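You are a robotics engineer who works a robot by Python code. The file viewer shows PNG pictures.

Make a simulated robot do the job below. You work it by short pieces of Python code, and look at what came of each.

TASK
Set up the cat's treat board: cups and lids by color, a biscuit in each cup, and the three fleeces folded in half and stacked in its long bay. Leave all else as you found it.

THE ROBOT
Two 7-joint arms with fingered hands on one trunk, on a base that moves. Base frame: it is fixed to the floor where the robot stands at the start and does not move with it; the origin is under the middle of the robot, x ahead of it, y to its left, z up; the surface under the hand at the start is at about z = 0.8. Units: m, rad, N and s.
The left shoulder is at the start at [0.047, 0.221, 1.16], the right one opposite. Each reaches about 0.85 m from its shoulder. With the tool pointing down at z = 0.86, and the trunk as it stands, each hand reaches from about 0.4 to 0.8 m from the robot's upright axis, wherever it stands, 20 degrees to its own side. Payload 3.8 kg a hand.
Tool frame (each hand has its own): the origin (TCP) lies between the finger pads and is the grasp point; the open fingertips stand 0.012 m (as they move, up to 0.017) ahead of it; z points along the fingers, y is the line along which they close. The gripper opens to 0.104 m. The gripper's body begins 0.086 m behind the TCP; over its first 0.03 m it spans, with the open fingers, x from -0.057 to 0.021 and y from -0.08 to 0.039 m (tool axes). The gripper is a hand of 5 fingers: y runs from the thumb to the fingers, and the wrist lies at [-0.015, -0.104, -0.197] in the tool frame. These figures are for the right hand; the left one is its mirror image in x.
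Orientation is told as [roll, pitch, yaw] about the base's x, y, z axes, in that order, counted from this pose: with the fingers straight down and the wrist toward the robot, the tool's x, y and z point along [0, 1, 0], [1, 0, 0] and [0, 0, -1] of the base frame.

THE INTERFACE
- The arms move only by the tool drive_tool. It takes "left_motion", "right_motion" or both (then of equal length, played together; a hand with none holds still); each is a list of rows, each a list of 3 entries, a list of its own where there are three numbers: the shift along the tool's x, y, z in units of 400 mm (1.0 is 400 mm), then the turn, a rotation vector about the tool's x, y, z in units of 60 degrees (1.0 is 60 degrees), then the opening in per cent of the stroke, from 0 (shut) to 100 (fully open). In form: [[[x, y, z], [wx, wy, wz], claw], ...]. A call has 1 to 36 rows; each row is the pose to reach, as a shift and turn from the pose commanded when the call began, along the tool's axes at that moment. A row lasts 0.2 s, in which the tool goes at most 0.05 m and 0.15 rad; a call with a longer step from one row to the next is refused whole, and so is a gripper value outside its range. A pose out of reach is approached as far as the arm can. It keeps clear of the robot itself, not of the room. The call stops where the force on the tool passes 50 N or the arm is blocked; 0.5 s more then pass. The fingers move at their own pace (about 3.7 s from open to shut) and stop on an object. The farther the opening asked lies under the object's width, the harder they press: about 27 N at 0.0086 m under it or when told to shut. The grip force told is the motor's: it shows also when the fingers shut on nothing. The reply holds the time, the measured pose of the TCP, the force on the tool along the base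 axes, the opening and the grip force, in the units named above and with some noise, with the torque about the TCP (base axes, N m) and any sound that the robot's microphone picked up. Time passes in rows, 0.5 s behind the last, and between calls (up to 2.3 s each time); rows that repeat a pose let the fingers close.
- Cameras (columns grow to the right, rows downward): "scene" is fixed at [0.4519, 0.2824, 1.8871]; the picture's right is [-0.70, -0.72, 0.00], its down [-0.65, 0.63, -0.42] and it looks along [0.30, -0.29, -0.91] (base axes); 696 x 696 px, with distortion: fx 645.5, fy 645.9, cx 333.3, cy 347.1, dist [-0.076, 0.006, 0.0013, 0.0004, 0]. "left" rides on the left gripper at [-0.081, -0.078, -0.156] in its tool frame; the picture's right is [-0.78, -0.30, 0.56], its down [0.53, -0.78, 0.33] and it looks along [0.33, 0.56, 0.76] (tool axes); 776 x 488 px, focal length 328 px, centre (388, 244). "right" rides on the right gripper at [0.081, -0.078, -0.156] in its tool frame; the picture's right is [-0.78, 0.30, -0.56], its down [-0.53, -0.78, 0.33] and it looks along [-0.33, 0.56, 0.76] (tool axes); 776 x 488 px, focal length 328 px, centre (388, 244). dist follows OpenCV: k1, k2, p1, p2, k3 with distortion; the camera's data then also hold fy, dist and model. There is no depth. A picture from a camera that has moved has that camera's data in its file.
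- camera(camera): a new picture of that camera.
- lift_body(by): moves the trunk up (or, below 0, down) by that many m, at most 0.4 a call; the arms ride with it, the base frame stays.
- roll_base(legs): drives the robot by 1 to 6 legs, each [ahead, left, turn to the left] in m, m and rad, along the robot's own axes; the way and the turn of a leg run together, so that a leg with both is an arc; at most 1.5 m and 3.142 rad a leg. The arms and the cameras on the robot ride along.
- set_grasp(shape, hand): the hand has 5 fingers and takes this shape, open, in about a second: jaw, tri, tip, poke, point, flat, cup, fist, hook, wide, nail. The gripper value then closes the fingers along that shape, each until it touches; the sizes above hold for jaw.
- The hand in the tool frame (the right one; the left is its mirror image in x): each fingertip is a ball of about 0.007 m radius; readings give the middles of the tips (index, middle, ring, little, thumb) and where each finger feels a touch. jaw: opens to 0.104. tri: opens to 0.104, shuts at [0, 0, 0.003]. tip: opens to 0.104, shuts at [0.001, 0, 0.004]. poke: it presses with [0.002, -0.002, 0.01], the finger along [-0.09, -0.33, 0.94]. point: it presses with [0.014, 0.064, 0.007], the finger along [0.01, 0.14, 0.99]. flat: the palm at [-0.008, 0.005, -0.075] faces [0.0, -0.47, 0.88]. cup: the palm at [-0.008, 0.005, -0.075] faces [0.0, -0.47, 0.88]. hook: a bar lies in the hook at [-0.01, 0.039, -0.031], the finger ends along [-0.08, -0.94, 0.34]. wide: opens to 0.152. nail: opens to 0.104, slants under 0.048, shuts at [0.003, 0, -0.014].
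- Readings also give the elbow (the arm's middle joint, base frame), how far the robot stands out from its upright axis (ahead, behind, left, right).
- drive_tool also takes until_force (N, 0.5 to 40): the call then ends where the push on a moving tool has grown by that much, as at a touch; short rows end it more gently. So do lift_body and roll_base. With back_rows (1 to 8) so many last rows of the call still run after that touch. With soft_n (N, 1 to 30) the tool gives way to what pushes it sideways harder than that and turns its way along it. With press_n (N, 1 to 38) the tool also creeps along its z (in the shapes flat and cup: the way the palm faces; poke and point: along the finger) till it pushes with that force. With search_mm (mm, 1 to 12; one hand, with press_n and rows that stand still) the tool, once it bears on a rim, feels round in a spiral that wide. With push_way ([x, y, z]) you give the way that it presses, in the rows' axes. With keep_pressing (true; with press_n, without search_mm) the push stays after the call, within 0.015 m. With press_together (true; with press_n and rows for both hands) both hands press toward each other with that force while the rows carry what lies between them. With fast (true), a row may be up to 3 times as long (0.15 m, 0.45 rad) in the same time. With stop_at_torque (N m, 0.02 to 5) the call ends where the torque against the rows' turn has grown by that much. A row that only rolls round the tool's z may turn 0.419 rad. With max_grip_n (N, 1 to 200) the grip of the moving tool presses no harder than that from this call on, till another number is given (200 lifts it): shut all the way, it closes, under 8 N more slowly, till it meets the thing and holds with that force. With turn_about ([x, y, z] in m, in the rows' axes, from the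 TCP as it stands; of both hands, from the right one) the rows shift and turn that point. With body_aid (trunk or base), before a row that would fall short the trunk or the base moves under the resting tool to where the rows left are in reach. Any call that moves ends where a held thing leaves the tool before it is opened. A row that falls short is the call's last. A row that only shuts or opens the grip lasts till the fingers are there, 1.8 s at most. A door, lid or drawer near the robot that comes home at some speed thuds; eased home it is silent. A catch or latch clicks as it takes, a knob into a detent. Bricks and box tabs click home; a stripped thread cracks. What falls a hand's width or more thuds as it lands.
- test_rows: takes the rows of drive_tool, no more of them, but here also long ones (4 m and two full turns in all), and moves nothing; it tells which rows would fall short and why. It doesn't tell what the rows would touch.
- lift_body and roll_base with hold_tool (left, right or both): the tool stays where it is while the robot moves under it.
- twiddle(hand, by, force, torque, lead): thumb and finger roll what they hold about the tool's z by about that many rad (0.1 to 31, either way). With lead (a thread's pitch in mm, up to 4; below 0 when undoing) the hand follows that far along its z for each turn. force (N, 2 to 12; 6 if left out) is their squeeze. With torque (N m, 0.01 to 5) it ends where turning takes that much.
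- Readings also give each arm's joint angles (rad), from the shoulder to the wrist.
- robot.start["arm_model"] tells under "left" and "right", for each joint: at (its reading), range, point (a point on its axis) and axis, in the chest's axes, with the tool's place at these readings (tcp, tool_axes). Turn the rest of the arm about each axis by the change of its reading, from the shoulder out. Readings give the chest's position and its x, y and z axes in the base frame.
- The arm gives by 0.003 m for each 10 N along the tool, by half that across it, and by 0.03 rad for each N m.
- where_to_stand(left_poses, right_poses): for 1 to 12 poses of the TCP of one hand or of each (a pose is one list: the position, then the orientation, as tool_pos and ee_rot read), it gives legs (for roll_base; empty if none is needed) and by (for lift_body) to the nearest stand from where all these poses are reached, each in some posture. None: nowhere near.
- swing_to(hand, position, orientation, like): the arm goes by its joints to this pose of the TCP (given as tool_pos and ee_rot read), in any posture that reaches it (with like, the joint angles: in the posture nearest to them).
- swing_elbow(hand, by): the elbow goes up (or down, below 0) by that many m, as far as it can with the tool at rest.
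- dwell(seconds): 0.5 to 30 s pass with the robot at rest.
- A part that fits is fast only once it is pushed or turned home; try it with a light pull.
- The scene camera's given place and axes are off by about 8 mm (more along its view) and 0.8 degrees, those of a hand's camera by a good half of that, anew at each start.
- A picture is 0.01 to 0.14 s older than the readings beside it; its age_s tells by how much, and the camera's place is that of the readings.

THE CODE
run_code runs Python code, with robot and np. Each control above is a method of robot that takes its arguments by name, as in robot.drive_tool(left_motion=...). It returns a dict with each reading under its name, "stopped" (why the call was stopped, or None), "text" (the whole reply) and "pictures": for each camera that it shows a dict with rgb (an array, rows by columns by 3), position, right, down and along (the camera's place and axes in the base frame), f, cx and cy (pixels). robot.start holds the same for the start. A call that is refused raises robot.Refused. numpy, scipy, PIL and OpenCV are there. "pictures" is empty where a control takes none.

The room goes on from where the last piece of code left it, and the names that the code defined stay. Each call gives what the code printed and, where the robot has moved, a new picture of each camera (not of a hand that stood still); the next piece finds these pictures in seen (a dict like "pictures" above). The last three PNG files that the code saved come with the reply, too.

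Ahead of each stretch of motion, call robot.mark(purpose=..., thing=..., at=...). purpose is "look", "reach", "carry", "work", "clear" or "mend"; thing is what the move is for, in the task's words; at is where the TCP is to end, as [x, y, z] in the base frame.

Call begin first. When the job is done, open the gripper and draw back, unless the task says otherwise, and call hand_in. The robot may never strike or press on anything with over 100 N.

Request:
begin()

```text
The code runs in /workdir/runs/start0.
t: 0.0
left_tool_pos: [0.4613, 0.2043, 0.9442]
left_ee_rot: [0.0, 0.003, -0.003]
left_force: [0.0, 0.0, 0.0]
left_moment: [0.0, 0.0, 0.0]
left_gripper_width: 0.1036
left_finger_force: 0.1
left_shape: jaw
left_fingertips: [[-0.0066, 0.0583, 0.0028], [0.0113, 0.059, 0.0043], [0.0279, 0.0606, -0.0001], [0.0429, 0.0569, -0.0196], [-0.0003, -0.0592, 0.0016]]
left_joint angles: [0.522, 0.754, -0.323, 2.293, 0.592, -1.703, 0.682]
left_elbow: [0.157, 0.414, 0.9681]
right_tool_pos: [0.4956, -0.1788, 0.9031]
right_ee_rot: [-0.004, 0.005, -0.004]
right_force: [0.0, 0.0, 0.0]
right_moment: [0.0, 0.0, 0.0]
right_gripper_width: 0.1036
right_finger_force: 0.0
right_shape: jaw
right_fingertips: [[0.0055, 0.0591, 0.0027], [-0.0104, 0.0583, 0.0042], [-0.0276, 0.0586, 0.0], [-0.0431, 0.0566, -0.0189], [0.0002, -0.0592, 0.0019]]
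right_joint angles: [0.686, 0.808, -0.621, 2.14, 0.564, -1.536, 0.819]
right_elbow: [0.181, -0.4201, 0.9911]
trunk travel left (down, up): [-0.237, 0.22]
robot x, y, heading: [-0.0013, 0.0012, -0.001]
stands out: [0.57, 0.32, 0.49, 0.5]
chest position: [0.007, -0.0001, 1.1644]
chest axes: [[0.9918, 0.0, -0.1275], [0.0, 1.0, 0.0], [0.1275, 0.0, 0.9918]]
at 0 s; pictures: scene, right, left
```

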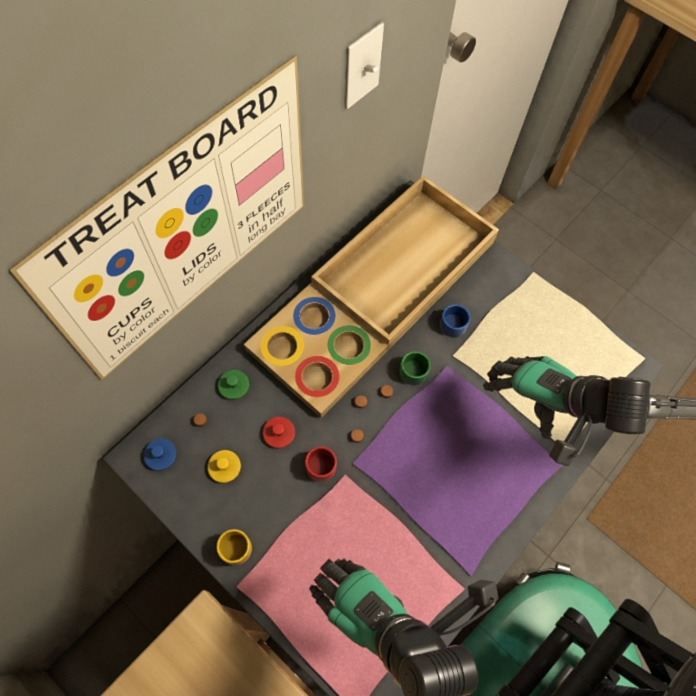

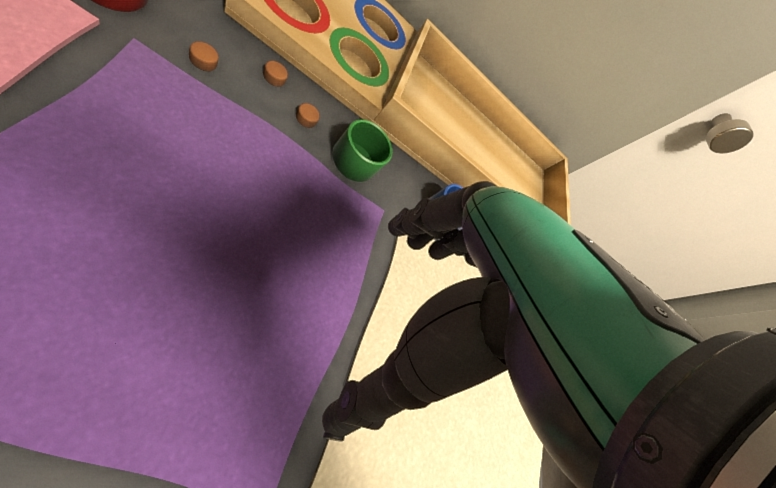

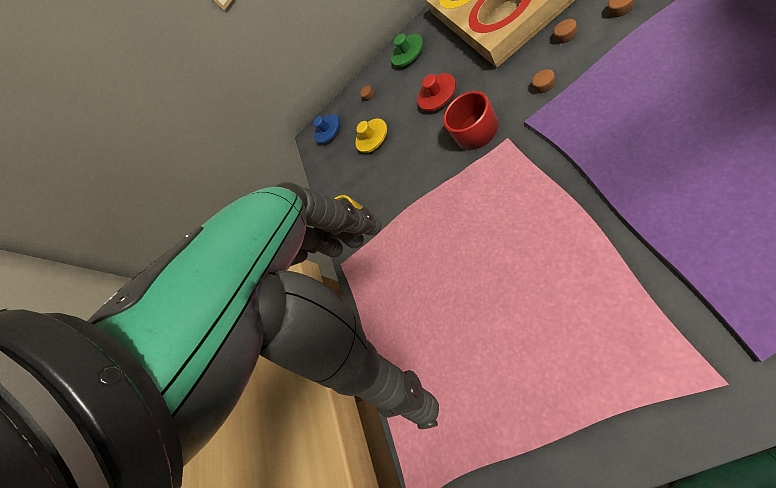

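```python
import numpy as np, cv2, json
from PIL import Image
s=robot.start
print(s.keys())
for k,v in s['pictures'].items():
    print(k,{kk:(vv if kk!='rgb' else vv.shape) for kk,vv in v.items()})
print(json.dumps(s['arm_model'],default=lambda o:np.array(o).tolist()))
P0=s['pictures']
def crop(p,x0,y0,x1,y1,sc,name):
    im=Image.fromarray(p['rgb'][y0:y1,x0:x1]).resize((int((x1-x0)*sc),int((y1-y0)*sc)),Image.BICUBIC)
    im.save(name)
crop(P0['scene'],0,30,330,400,3,'a.png')
crop(P0['scene'],100,160,520,600,2.6,'b.png')
print([m for m in dir(robot) if not m.startswith('_')])
```

```text
dict_keys(['stopped', 'text', 't', 'left_tool_pos', 'left_ee_rot', 'left_force', 'left_moment', 'left_gripper_width', 'left_finger_force', 'left_shape', 'left_fingertips', 'left_joint angles', 'left_elbow', 'right_tool_pos', 'right_ee_rot', 'right_force', 'right_moment', 'right_gripper_width', 'right_finger_force', 'right_shape', 'right_fingertips', 'right_joint angles', 'right_elbow', 'trunk travel left (down, up)', 'robot x, y, heading', 'stands out', 'chest position', 'chest axes', 'pictures', 'arm_model'])
scene {'position': array([0.4519, 0.2824, 1.8871]), 'right': array([-0.6972, -0.7168,  0.    ]), 'down': array([-0.6509,  0.6331, -0.419 ]), 'along': array([ 0.3004, -0.2921, -0.908 ]), 'f': 645.5, 'cx': 333.3, 'cy': 347.1, 'fy': 645.9, 'dist': array([-0.076 ,  0.006 ,  0.0013,  0.0004,  0.    ]), 'model': 'radial', 'age_s': 0.031, 'rgb': (696, 696, 3)}
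right {'position': array([ 0.4197, -0.0976,  1.0594]), 'right': array([ 0.2958, -0.7754,  0.5579]), 'down': array([-0.7794, -0.5335, -0.3283]), 'along': array([ 0.5522, -0.3378, -0.7622]), 'f': 328.5, 'cx': 388.0, 'cy': 244.0, 'age_s': 0.036, 'rgb': (488, 776, 3)}
left {'position': array([0.3837, 0.1227, 1.0998]), 'right': array([-0.2989, -0.7754, -0.5562]), 'down': array([-0.7763,  0.5365, -0.3308]), 'along': array([ 0.555 ,  0.3329, -0.7623]), 'f': 328.5, 'cx': 388.0, 'cy': 244.0, 'age_s': 0.035, 'rgb': (488, 776, 3)}
{"left": {"at": [0.52168, 0.75485, -0.32341, 2.29266, 0.59097, -1.70257, 0.68207], "range": [[-1.15192, 2.96706], [-0.40143, 2.56563], [-2.56563, 2.56563], [0.03491, 2.51327], [-2.86234, 2.86234], [-2.00713, 2.00713], [-3.00197, 3.00197]], "point": [[0.0397, 0.1521, 0.0002], [0.0397, 0.2211, 0.0002], [0.0715, 0.2811, -0.0551], [0.1733, 0.4143, -0.1758], [0.2477, 0.3593, -0.1181], [0.3499, 0.2195, 0.0225], [0.3883, 0.2195, -0.0169]], "axis": [[0.0, -1.0, 0.0], [0.8669, 0.0, 0.4985], [-0.3631, -0.6851, 0.6314], [0.0483, -0.6906, -0.7216], [-0.4585, 0.6265, -0.6303], [-0.4542, -0.7748, -0.4397], [-0.697, 0.0016, 0.7171]], "slides": [false, false, false, false, false, false, false], "tcp": [0.4782, 0.2043, -0.1601], "tool_axes": [[0.0028, 1.0, 0.0004], [0.9921, -0.0029, 0.1251], [0.1251, 0.0001, -0.9922]]}, "right": {"at": [0.68679, 0.80721, -0.62186, 2.13925, 0.56461, -1.53502, 0.81769], "range": [[-1.15192, 2.96706], [-0.40143, 2.56563], [-2.56563, 2.56563], [0.03491, 2.51327], [-2.86234, 2.86234], [-2.00713, 2.00713], [-3.00197, 3.00197]], "point": [[0.0397, -0.1521, 0.0002], [0.0397, -0.2211, 0.0002], [0.0781, -0.2844, -0.0466], [0.1943, -0.4201, -0.1503], [0.2739, -0.3553, -0.1136], [0.3895, -0.1928, -0.0136], [0.4278, -0.1931, -0.0532]], "axis": [[0.0,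 -1.0, 0.0], [-0.7732, 0.0, -0.6342], [0.4385, -0.7224, -0.5346], [0.0781, -0.562, 0.8234], [0.5185, 0.7284, 0.448], [0.5216, -0.6845, 0.5093], [0.6957, -0.0043, -0.7183]], "slides": [false, false, false, false, false, false, false], "tcp": [0.5175, -0.1788, -0.1965], "tool_axes": [[0.0036, 1.0, -0.0025], [0.9924, -0.0033, 0.1233], [0.1233, -0.0029, -0.9924]]}}
['Refused', 'start']
at 0 s; pictures: a.png, b.png
```

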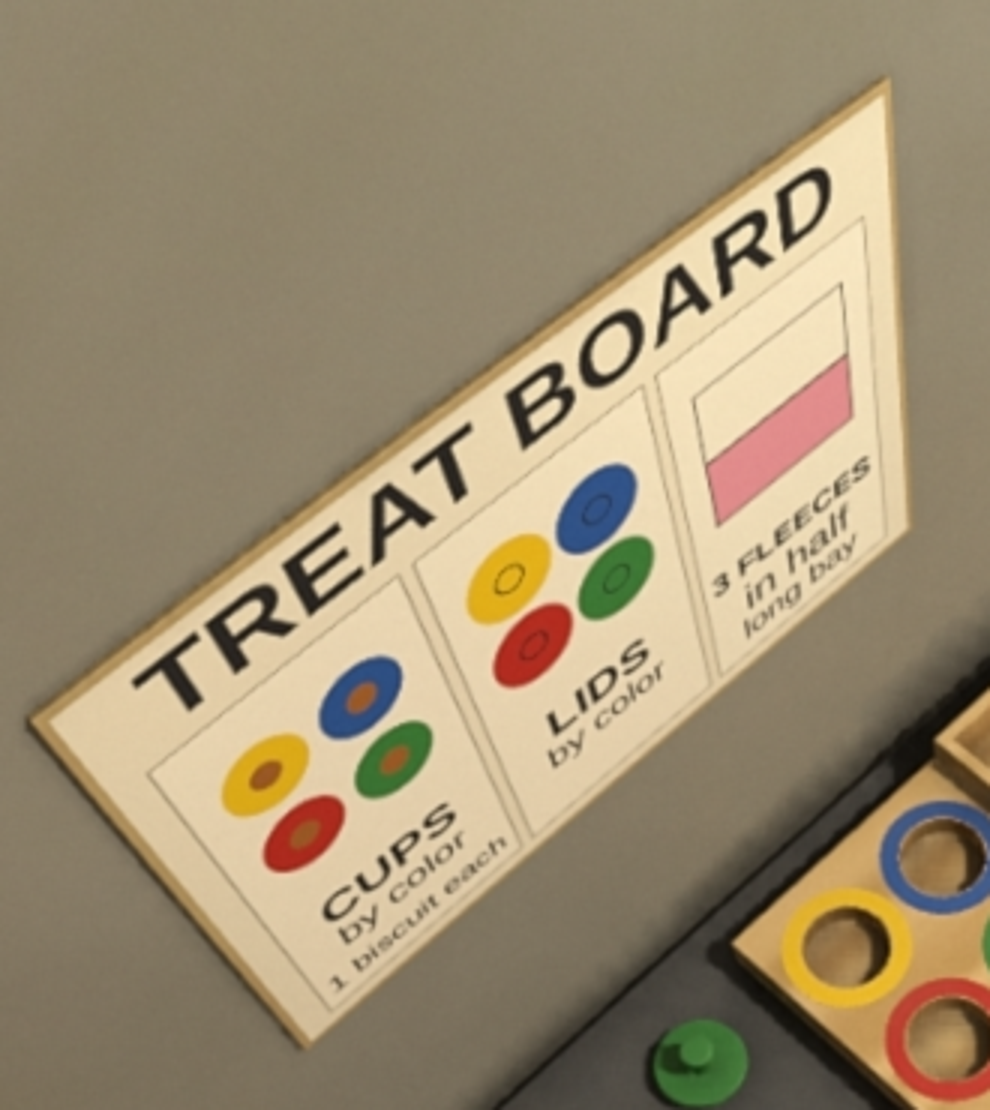

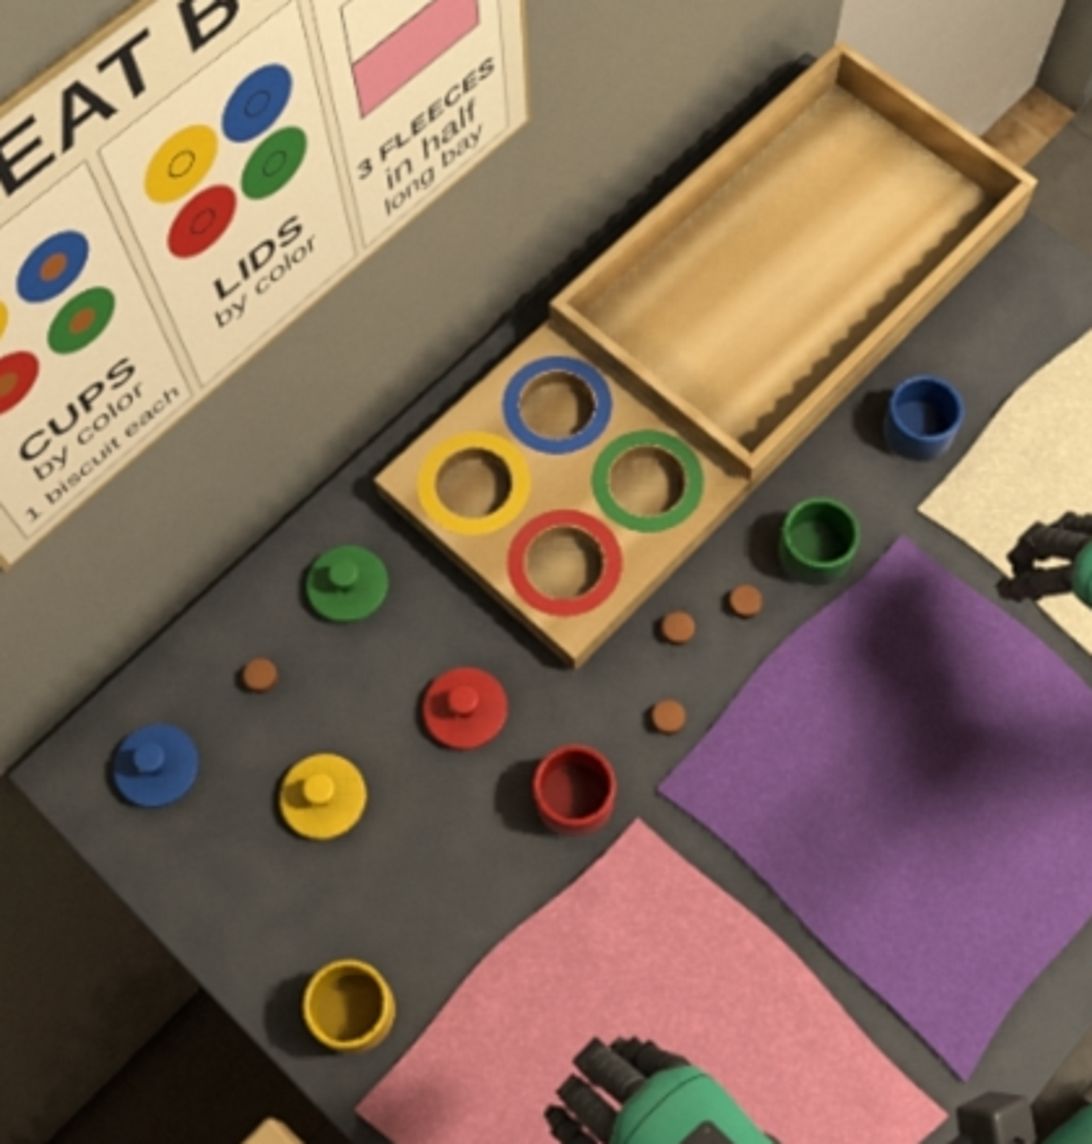

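```python
from scipy.spatial.transform import Rotation as Rot
from scipy.optimize import least_squares
def camR(p):
    R=np.stack([p['right'],p['down'],p['along']],1).astype(float)
    u,_,vt=np.linalg.svd(R); return u@vt
def Kd(p):
    K=np.array([[p['f'],0,p['cx']],[0,p.get('fy',p['f']),p['cy']],[0,0,1.]])
    d=np.array(p.get('dist',np.zeros(5)),float)
    return K,d
def proj(p,X):
    X=np.atleast_2d(np.array(X,float)); c=(X-p['position'])@camR(p)
    K,d=Kd(p); x=c[:,0]/c[:,2]; y=c[:,1]/c[:,2]; r2=x*x+y*y
    k=1+d[0]*r2+d[1]*r2*r2+d[4]*r2**3
    xd=x*k+2*d[2]*x*y+d[3]*(r2+2*x*x); yd=y*k+d[2]*(r2+2*y*y)+2*d[3]*x*y
    uv=np.stack([K[0,0]*xd+K[0,2],K[1,1]*yd+K[1,2]],1); uv[c[:,2]<=0]=-1e4
    return uv
def ray(p,uv):
    uv=np.atleast_2d(np.array(uv,float)); K,d=Kd(p)
    n=cv2.undistortPoints(uv.reshape(-1,1,2),K,d).reshape(-1,2)
    v=np.c_[n,np.ones(len(n))]@camR(p).T
    return v/np.linalg.norm(v,axis=1,keepdims=True)
def onz(p,uv,z):
    v=ray(p,uv); t=(z-p['position'][2])/v[:,2]
    return p['position']+v*t[:,None]
def tri(obs):
    A=np.zeros((3,3));b=np.zeros(3)
    for p,uv in obs:
        v=ray(p,uv)[0]; M=np.eye(3)-np.outer(v,v); w=1/(0.9 if 'dist' in p else 0.4)**2
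        A+=M*w;b+=M@p['position']*w
    X=np.linalg.solve(A,b)
    return X,[np.round(proj(p,X)[0]-uv,1) for p,uv in obs]
def topdown(p,z,x0,x1,y0,y1,res,name=None,grid=0.05,pts=None):
    xs=np.arange(x1,x0,-res); ys=np.arange(y1,y0,-res)
    XX,YY=np.meshgrid(xs,ys,indexing='ij')
    uv=proj(p,np.stack([XX.ravel(),YY.ravel(),np.full(XX.size,z)],1)).astype(np.float32)
    im=cv2.remap(p['rgb'],uv[:,0].reshape(XX.shape),uv[:,1].reshape(XX.shape),cv2.INTER_CUBIC)
    im=np.ascontiguousarray(im)
    if grid:
        ov=im.copy()
        for gx in np.arange(np.ceil(x0/grid)*grid,x1,grid):
            r=int(round((x1-gx)/res)); cv2.line(ov,(0,r),(im.shape[1],r),(255,255,255),1)
        for gy in np.arange(np.ceil(y0/grid)*grid,y1,grid):
            c=int(round((y1-gy)/res)); cv2.line(ov,(c,0),(c,im.shape[0]),(255,255,255),1)
        im=cv2.addWeighted(ov,0.25,im,0.75,0)
        for gx in np.arange(np.ceil(x0/grid)*grid,x1,grid):
            r=int(round((x1-gx)/res)); cv2.putText(im,'%.2f'%gx,(2,r-2),0,0.4,(0,255,255),1)
        for gy in np.arange(np.ceil(y0/grid)*grid,y1,grid):
            c=int(round((y1-gy)/res)); cv2.putText(im,'%.2f'%gy,(c+2,12),0,0.4,(0,255,255),1)
    if pts is not None:
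        for q in pts: cv2.drawMarker(im,(int(round((y1-q[1])/res)),int(round((x1-q[0])/res))),(255,0,255),cv2.MARKER_CROSS,9,1)
    if name: Image.fromarray(im).save(name)
    return im
def snap(cam,n=1):
    ps=[robot.camera(camera=cam)['pictures'][cam] for i in range(n)]
    p=dict(ps[-1]); 
    if n>1: p['rgb']=np.mean([q['rgb'].astype(np.float32) for q in ps],0).round().astype(np.uint8)
    return p
S0=snap('scene',6); L0=snap('left',4); R0=snap('right',4)
topdown(S0,0.8,0.2,0.95,-0.55,0.55,0.0008,'a.png')
topdown(L0,0.8,0.2,0.95,-0.55,0.55,0.0008,'b.png')
topdown(R0,0.8,0.2,0.95,-0.55,0.55,0.0008,'c.png')
```

```text
at 0 s; pictures: a.png, b.png, c.png
```

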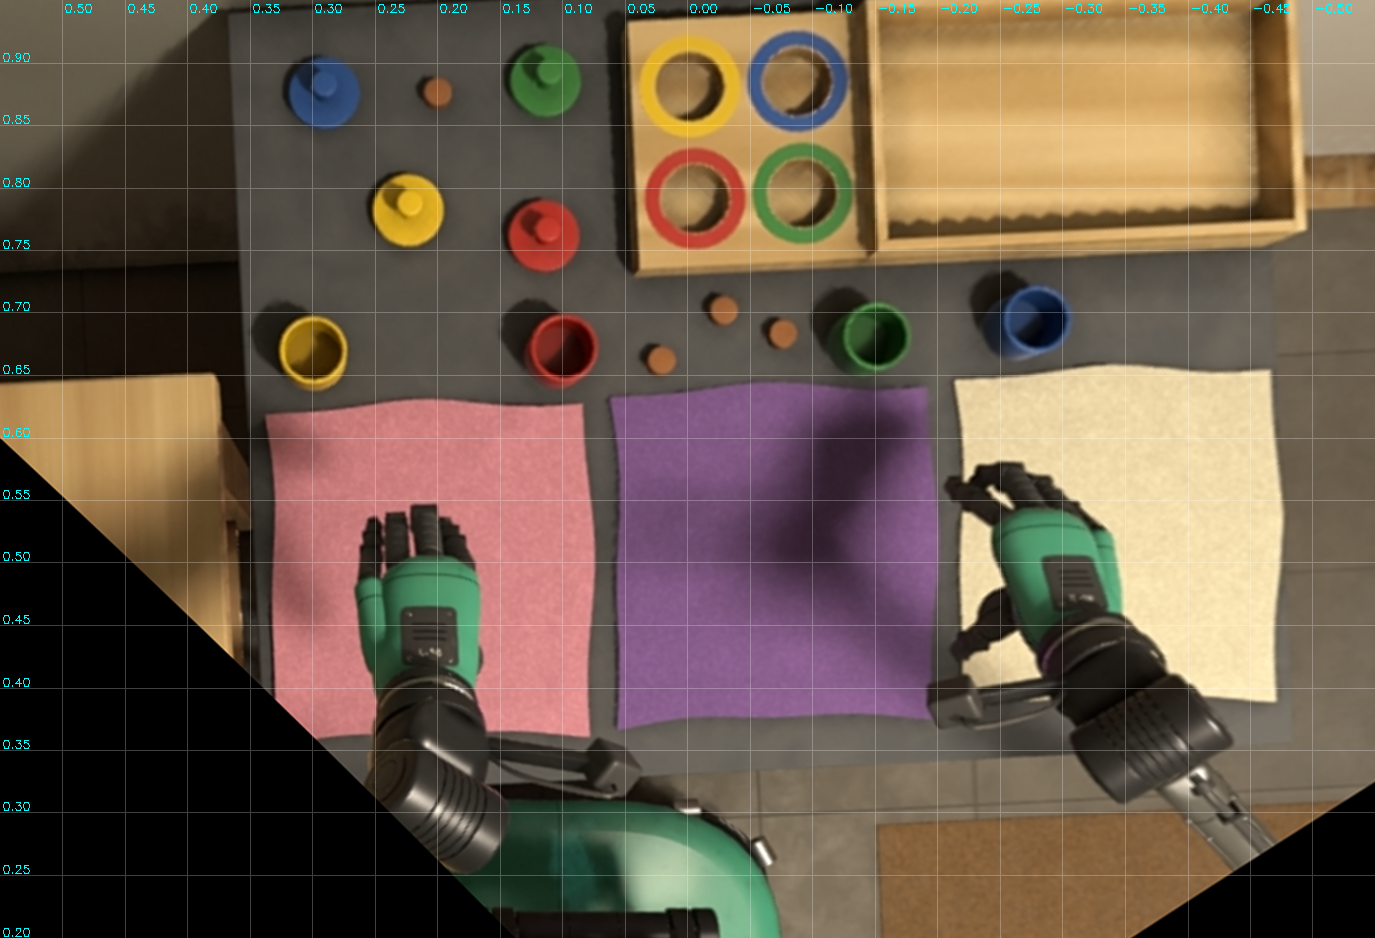

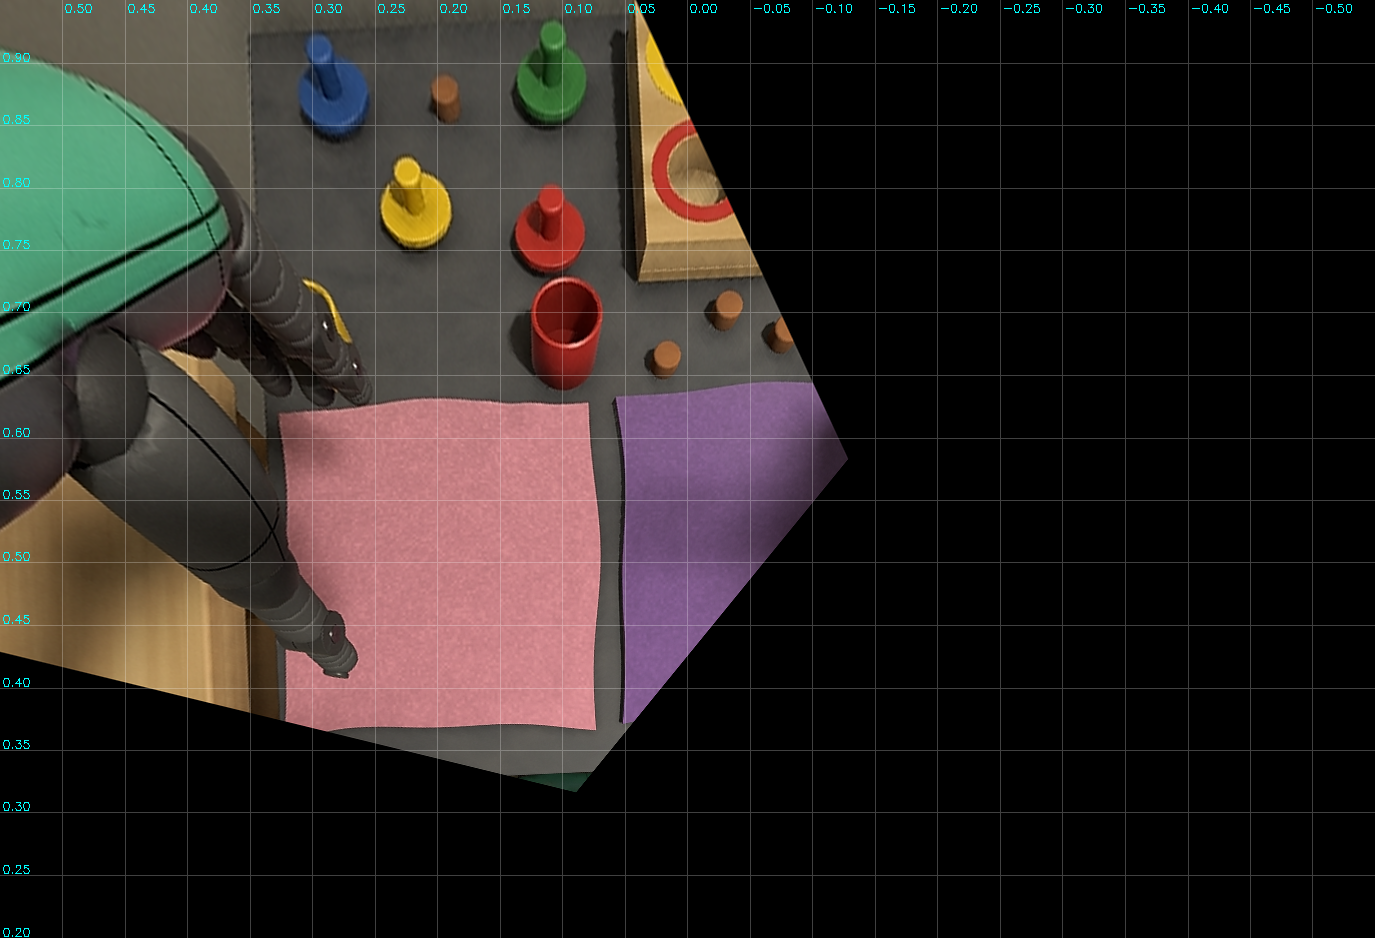

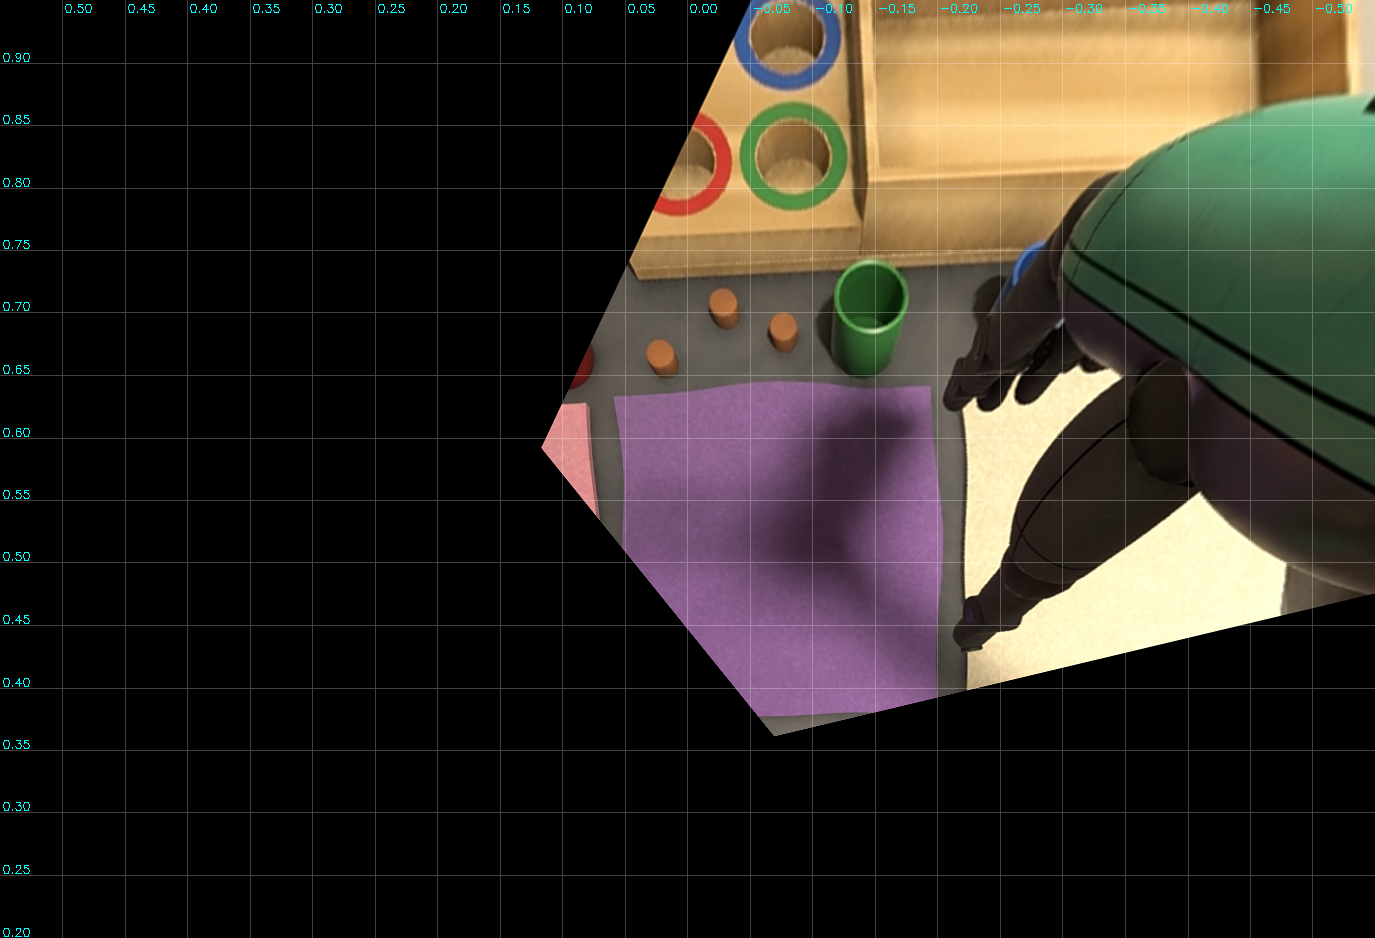

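```python
def zoom(p,x0,y0,x1,y1,sc,name=None,step=10,pts=None,curves=None):
    a=p['rgb'][max(y0,0):y1,max(x0,0):x1]; x0=max(x0,0); y0=max(y0,0)
    im=cv2.resize(a,None,fx=sc,fy=sc,interpolation=cv2.INTER_CUBIC); im=np.ascontiguousarray(im)
    f=lambda u,v:(int(round((u-x0+0.5)*sc-0.5)),int(round((v-y0+0.5)*sc-0.5)))
    if step:
        for u in range((x0//step+1)*step,x1,step):
            c=f(u,0)[0]; cv2.line(im,(c,0),(c,6),(0,255,255),1)
            if (u//step)%2==0: cv2.putText(im,str(u),(c-12,18),0,0.4,(0,255,255),1)
        for v in range((y0//step+1)*step,y1,step):
            r=f(0,v)[1]; cv2.line(im,(0,r),(6,r),(0,255,255),1)
            if (v//step)%2==0: cv2.putText(im,str(v),(8,r+4),0,0.4,(0,255,255),1)
    if pts is not None:
        for u,v in pts: cv2.drawMarker(im,f(u,v),(255,0,255),cv2.MARKER_CROSS,9,1)
    if curves is not None:
        for cu in curves:
            for u,v in cu:
                if abs(u)<5000: cv2.circle(im,f(u,v),1,(255,255,255),-1)
    if name: Image.fromarray(im).save(name)
    return im
zoom(L0,300,0,560,170,5,'a.png')
zoom(R0,170,0,450,200,5,'b.png')
zoom(S0,230,270,480,490,5,'c.png')
```

```text
at 0 s; pictures: a.png, b.png, c.png
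```

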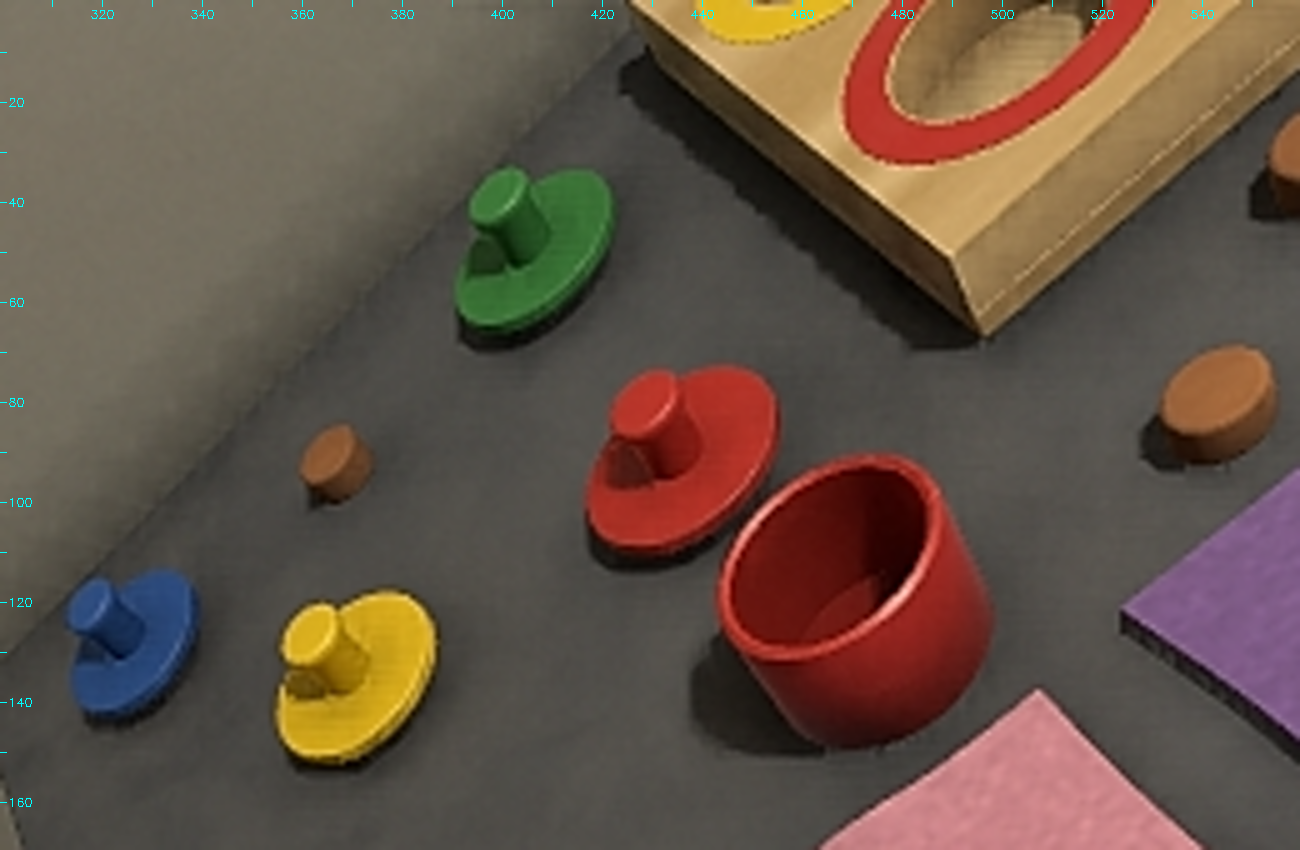

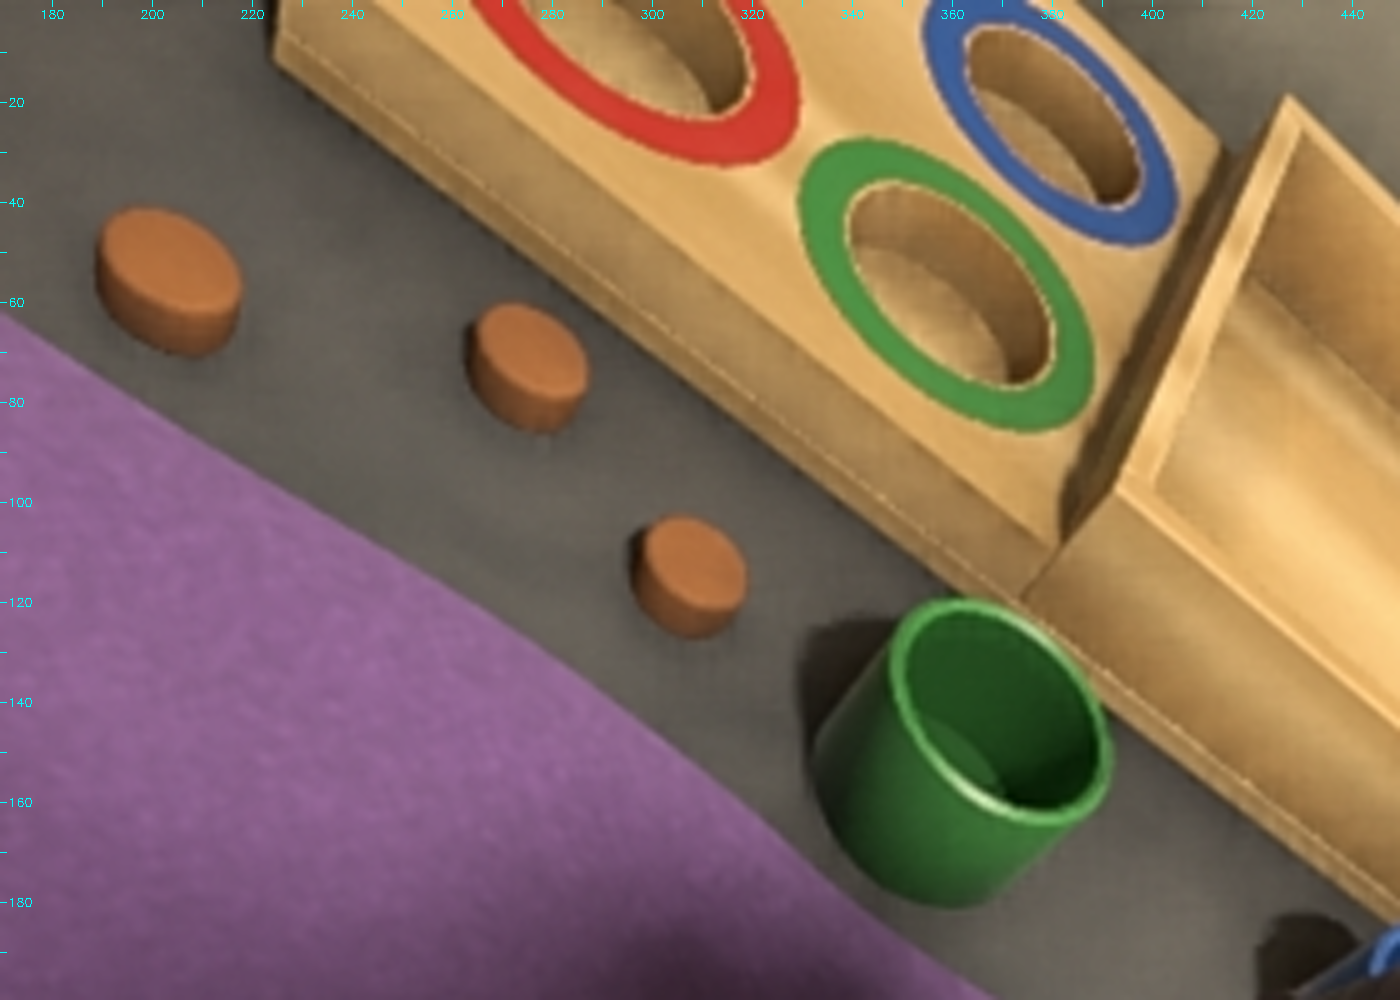

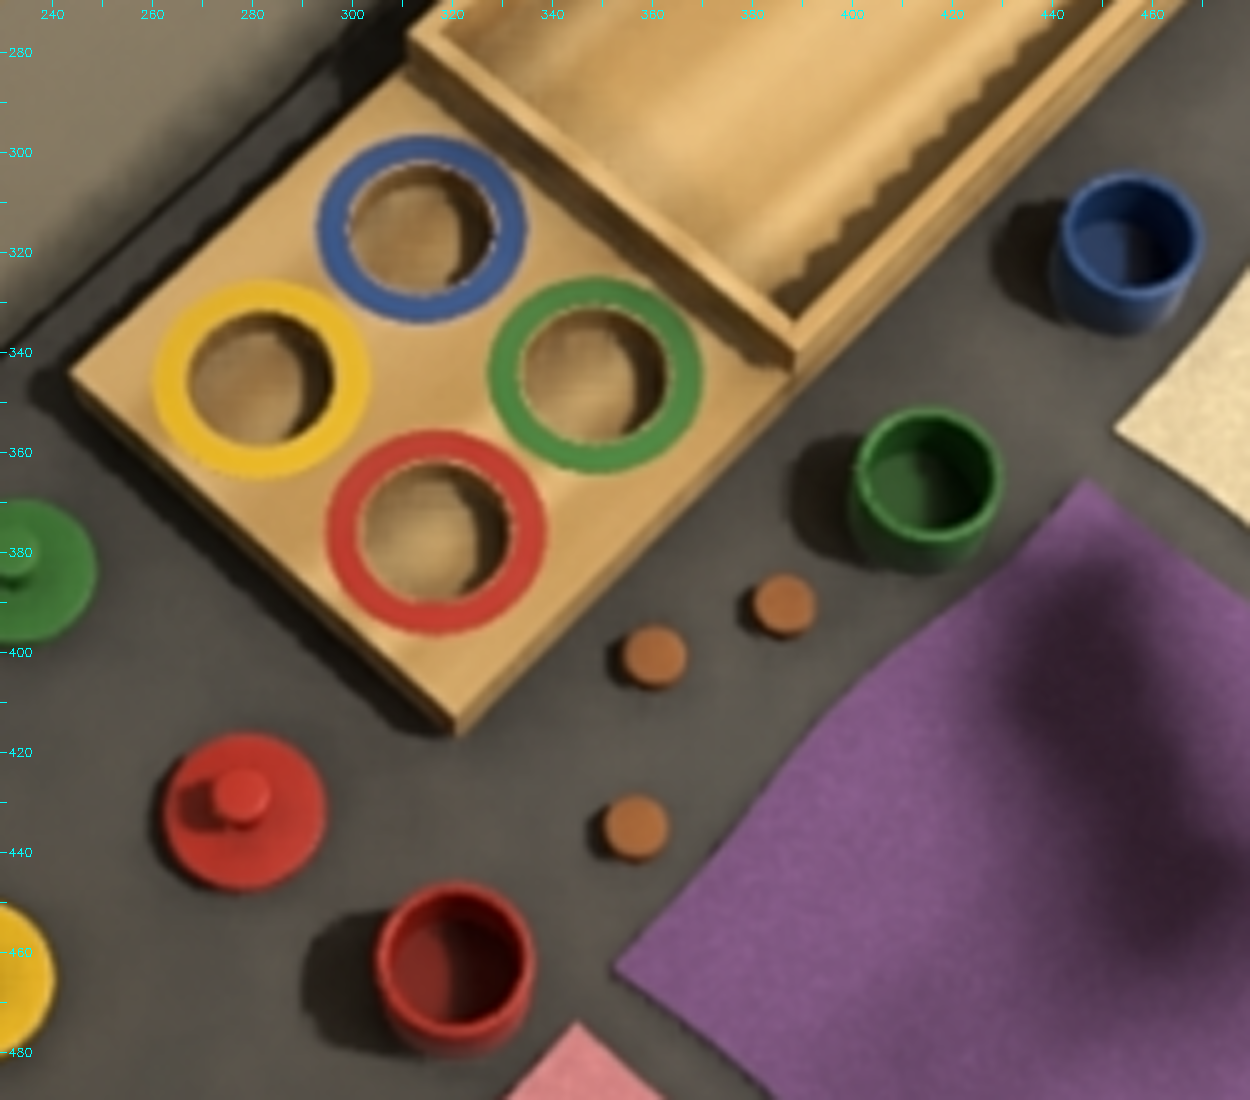

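```python
from scipy.ndimage import map_coordinates, gaussian_filter
def circ(c,r,n=72,a0=0,a1=2*np.pi,R=None):
    a=np.linspace(a0,a1,n,endpoint=False)
    q=np.stack([r*np.cos(a),r*np.sin(a),0*a],1)
    if R is not None: q=q@R.T
    return np.array(c)+q
def edges(p,X,w=2.5,closed=True,minv=6):
    uv=proj(p,X); t=np.roll(uv,-1,0)-np.roll(uv,1,0)
    if not closed: t[0]=uv[1]-uv[0]; t[-1]=uv[-1]-uv[-2]
    t/=np.linalg.norm(t,axis=1,keepdims=True)+1e-9; n=np.stack([-t[:,1],t[:,0]],1)
    if '_f' not in p: p['_f']=gaussian_filter(p['rgb'].astype(float),(0.6,0.6,0))
    s=np.arange(-w-0.5,w+0.51,0.25)
    Q=uv[:,None,:]+s[None,:,None]*n[:,None,:]
    I=np.stack([map_coordinates(p['_f'][...,k],[Q[...,1],Q[...,0]],order=1,mode='nearest') for k in range(3)],-1)
    g=np.linalg.norm(I[:,4:]-I[:,:-4],axis=2); ss=s[2:-2]
    k=g.argmax(1); ok=(k>0)&(k<len(ss)-1)&(g.max(1)>minv)
    H,W=p['rgb'].shape[:2]; ok&=(uv[:,0]>3)&(uv[:,0]<W-4)&(uv[:,1]>3)&(uv[:,1]<H-4)
    kk=np.clip(k,1,len(ss)-2); i=np.arange(len(k)); a,b,c=g[i,kk-1],g[i,kk],g[i,kk+1]
    off=ss[kk]+0.25*0.5*(a-c)/np.minimum(a-2*b+c,-1e-6)
    return uv+off[:,None]*n,n,ok
def fitcirc(p,c,r,fixr=False,ws=(4,2.5,1.5),mask=None):
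    c=np.array(c,float)
    for w in ws:
        e,n,ok=edges(p,circ(c,r),w)
        if mask is not None: ok&=mask
        f=lambda x:(((proj(p,circ([x[0],x[1],c[2]],r if fixr else x[2]))-e)*n).sum(1))[ok]
        o=least_squares(f,[c[0],c[1],r],loss='soft_l1',f_scale=0.3,x_scale=1e-3)
        c[:2]=o.x[:2]; r=r if fixr else o.x[2]
    return c,r,np.median(np.abs(o.fun)),ok.sum()
man={
'corner_top':{'S':(320.8,413),'L':(490,51)},
'corner_bot':{'S':(321.3,417),'L':(496.5,66.7),'R':(224.5,11.5)},
'b1':{'S':(356.8,435),'L':(543,77.7),'R':(203.7,52)},
'b2':{'S':(360.5,400.5),'R':(276,70)},
'b3':{'S':(386.5,390.3),'R':(308.5,112)},
'purFL':{'S':(352.3,463.3),'L':(524,121.7),'R':(134.5,39)},
'pinkFR':{'S':(345,474),'L':(507.2,137.3),'R':(100,20)},
'gcup':{'S':(415.3,364.7),'R':(369.7,141.5)},
'rcup':{'S':(320.5,461.5),'L':(465.7,110.5)},
'ghole':{'S':(348.5,344.5),'R':(359.7,56)},
'bhole':{'S':(314,315.3),'R':(380,22.5)},
'rknob':{'S':(277.8,428.7),'L':(429,80.5)},
'bayFLtop':{'S':(388.5,339.5),'R':(393,97)},
'bayBLtop':{'S':(311,276.3),'R':(427,18.5)},
}
C0={'S':S0,'L':L0,'R':R0}
for k,v in man.items():
    X,e=tri([(C0[c],np.array(uv)) for c,uv in v.items()]); print(k,X.round(4),e)
zoom(S0,130,360,300,580,5,'a.png')
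zoom(S0,300,160,660,470,3.4,'b.png')
zoom(R0,0,0,776,488,1.8,'c.png',step=20)
```

```text
corner_top [0.7293 0.0394 0.8209] [array([ 1.5, -1.3]), array([-0.5,  0.5])]
corner_bot [0.7283 0.0397 0.7983] [array([ 1.4, -0.6]), array([-0.8,  0. ]), array([-0. ,  0.6])]
b1 [0.6599 0.0192 0.8068] [array([ 1.6, -1.1]), array([-0.8,  0.2]), array([-0.2,  0.4])]
b2 [ 0.7021 -0.029   0.8047] [array([ 0.2, -0.8]), array([-0.3, -0. ])]
b3 [ 0.683  -0.076   0.8053] [array([ 0.3, -0.8]), array([-0.3, -0. ])]
purFL [0.6324 0.0585 0.7997] [array([ 1.2, -1.8]), array([-0.6,  0.3]), array([-0.4,  0.2])]
pinkFR [0.6277 0.0805 0.8003] [array([ 1.3, -1.8]), array([-0.5,  0.6]), array([-0.1, -0.1])]
gcup [ 0.6748 -0.1392  0.8329] [array([ 0.5, -0.9]), array([-0.4, -0.1])]
rcup [0.6661 0.0995 0.8313] [array([ 1.9, -2.3]), array([-0.7,  0.8])]
ghole [ 0.7887 -0.0844  0.8232] [array([ 0.2, -0.5]), array([-0.2, -0. ])]
bhole [ 0.8757 -0.0801  0.8232] [array([ 0.1, -0.3]), array([-0.1, -0. ])]
rknob [0.7611 0.1107 0.821 ] [array([ 1.8, -2.2]), array([-0.5,  0.7])]
bayFLtop [ 0.7391 -0.1363  0.8452] [array([ 0.6, -1. ]), array([-0.4, -0.1])]
bayBLtop [ 0.9311 -0.1263  0.8449] [array([ 0.4, -0.6]), array([-0.2, -0.1])]
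at 0 s; pictures: a.png, b.png, c.png
```

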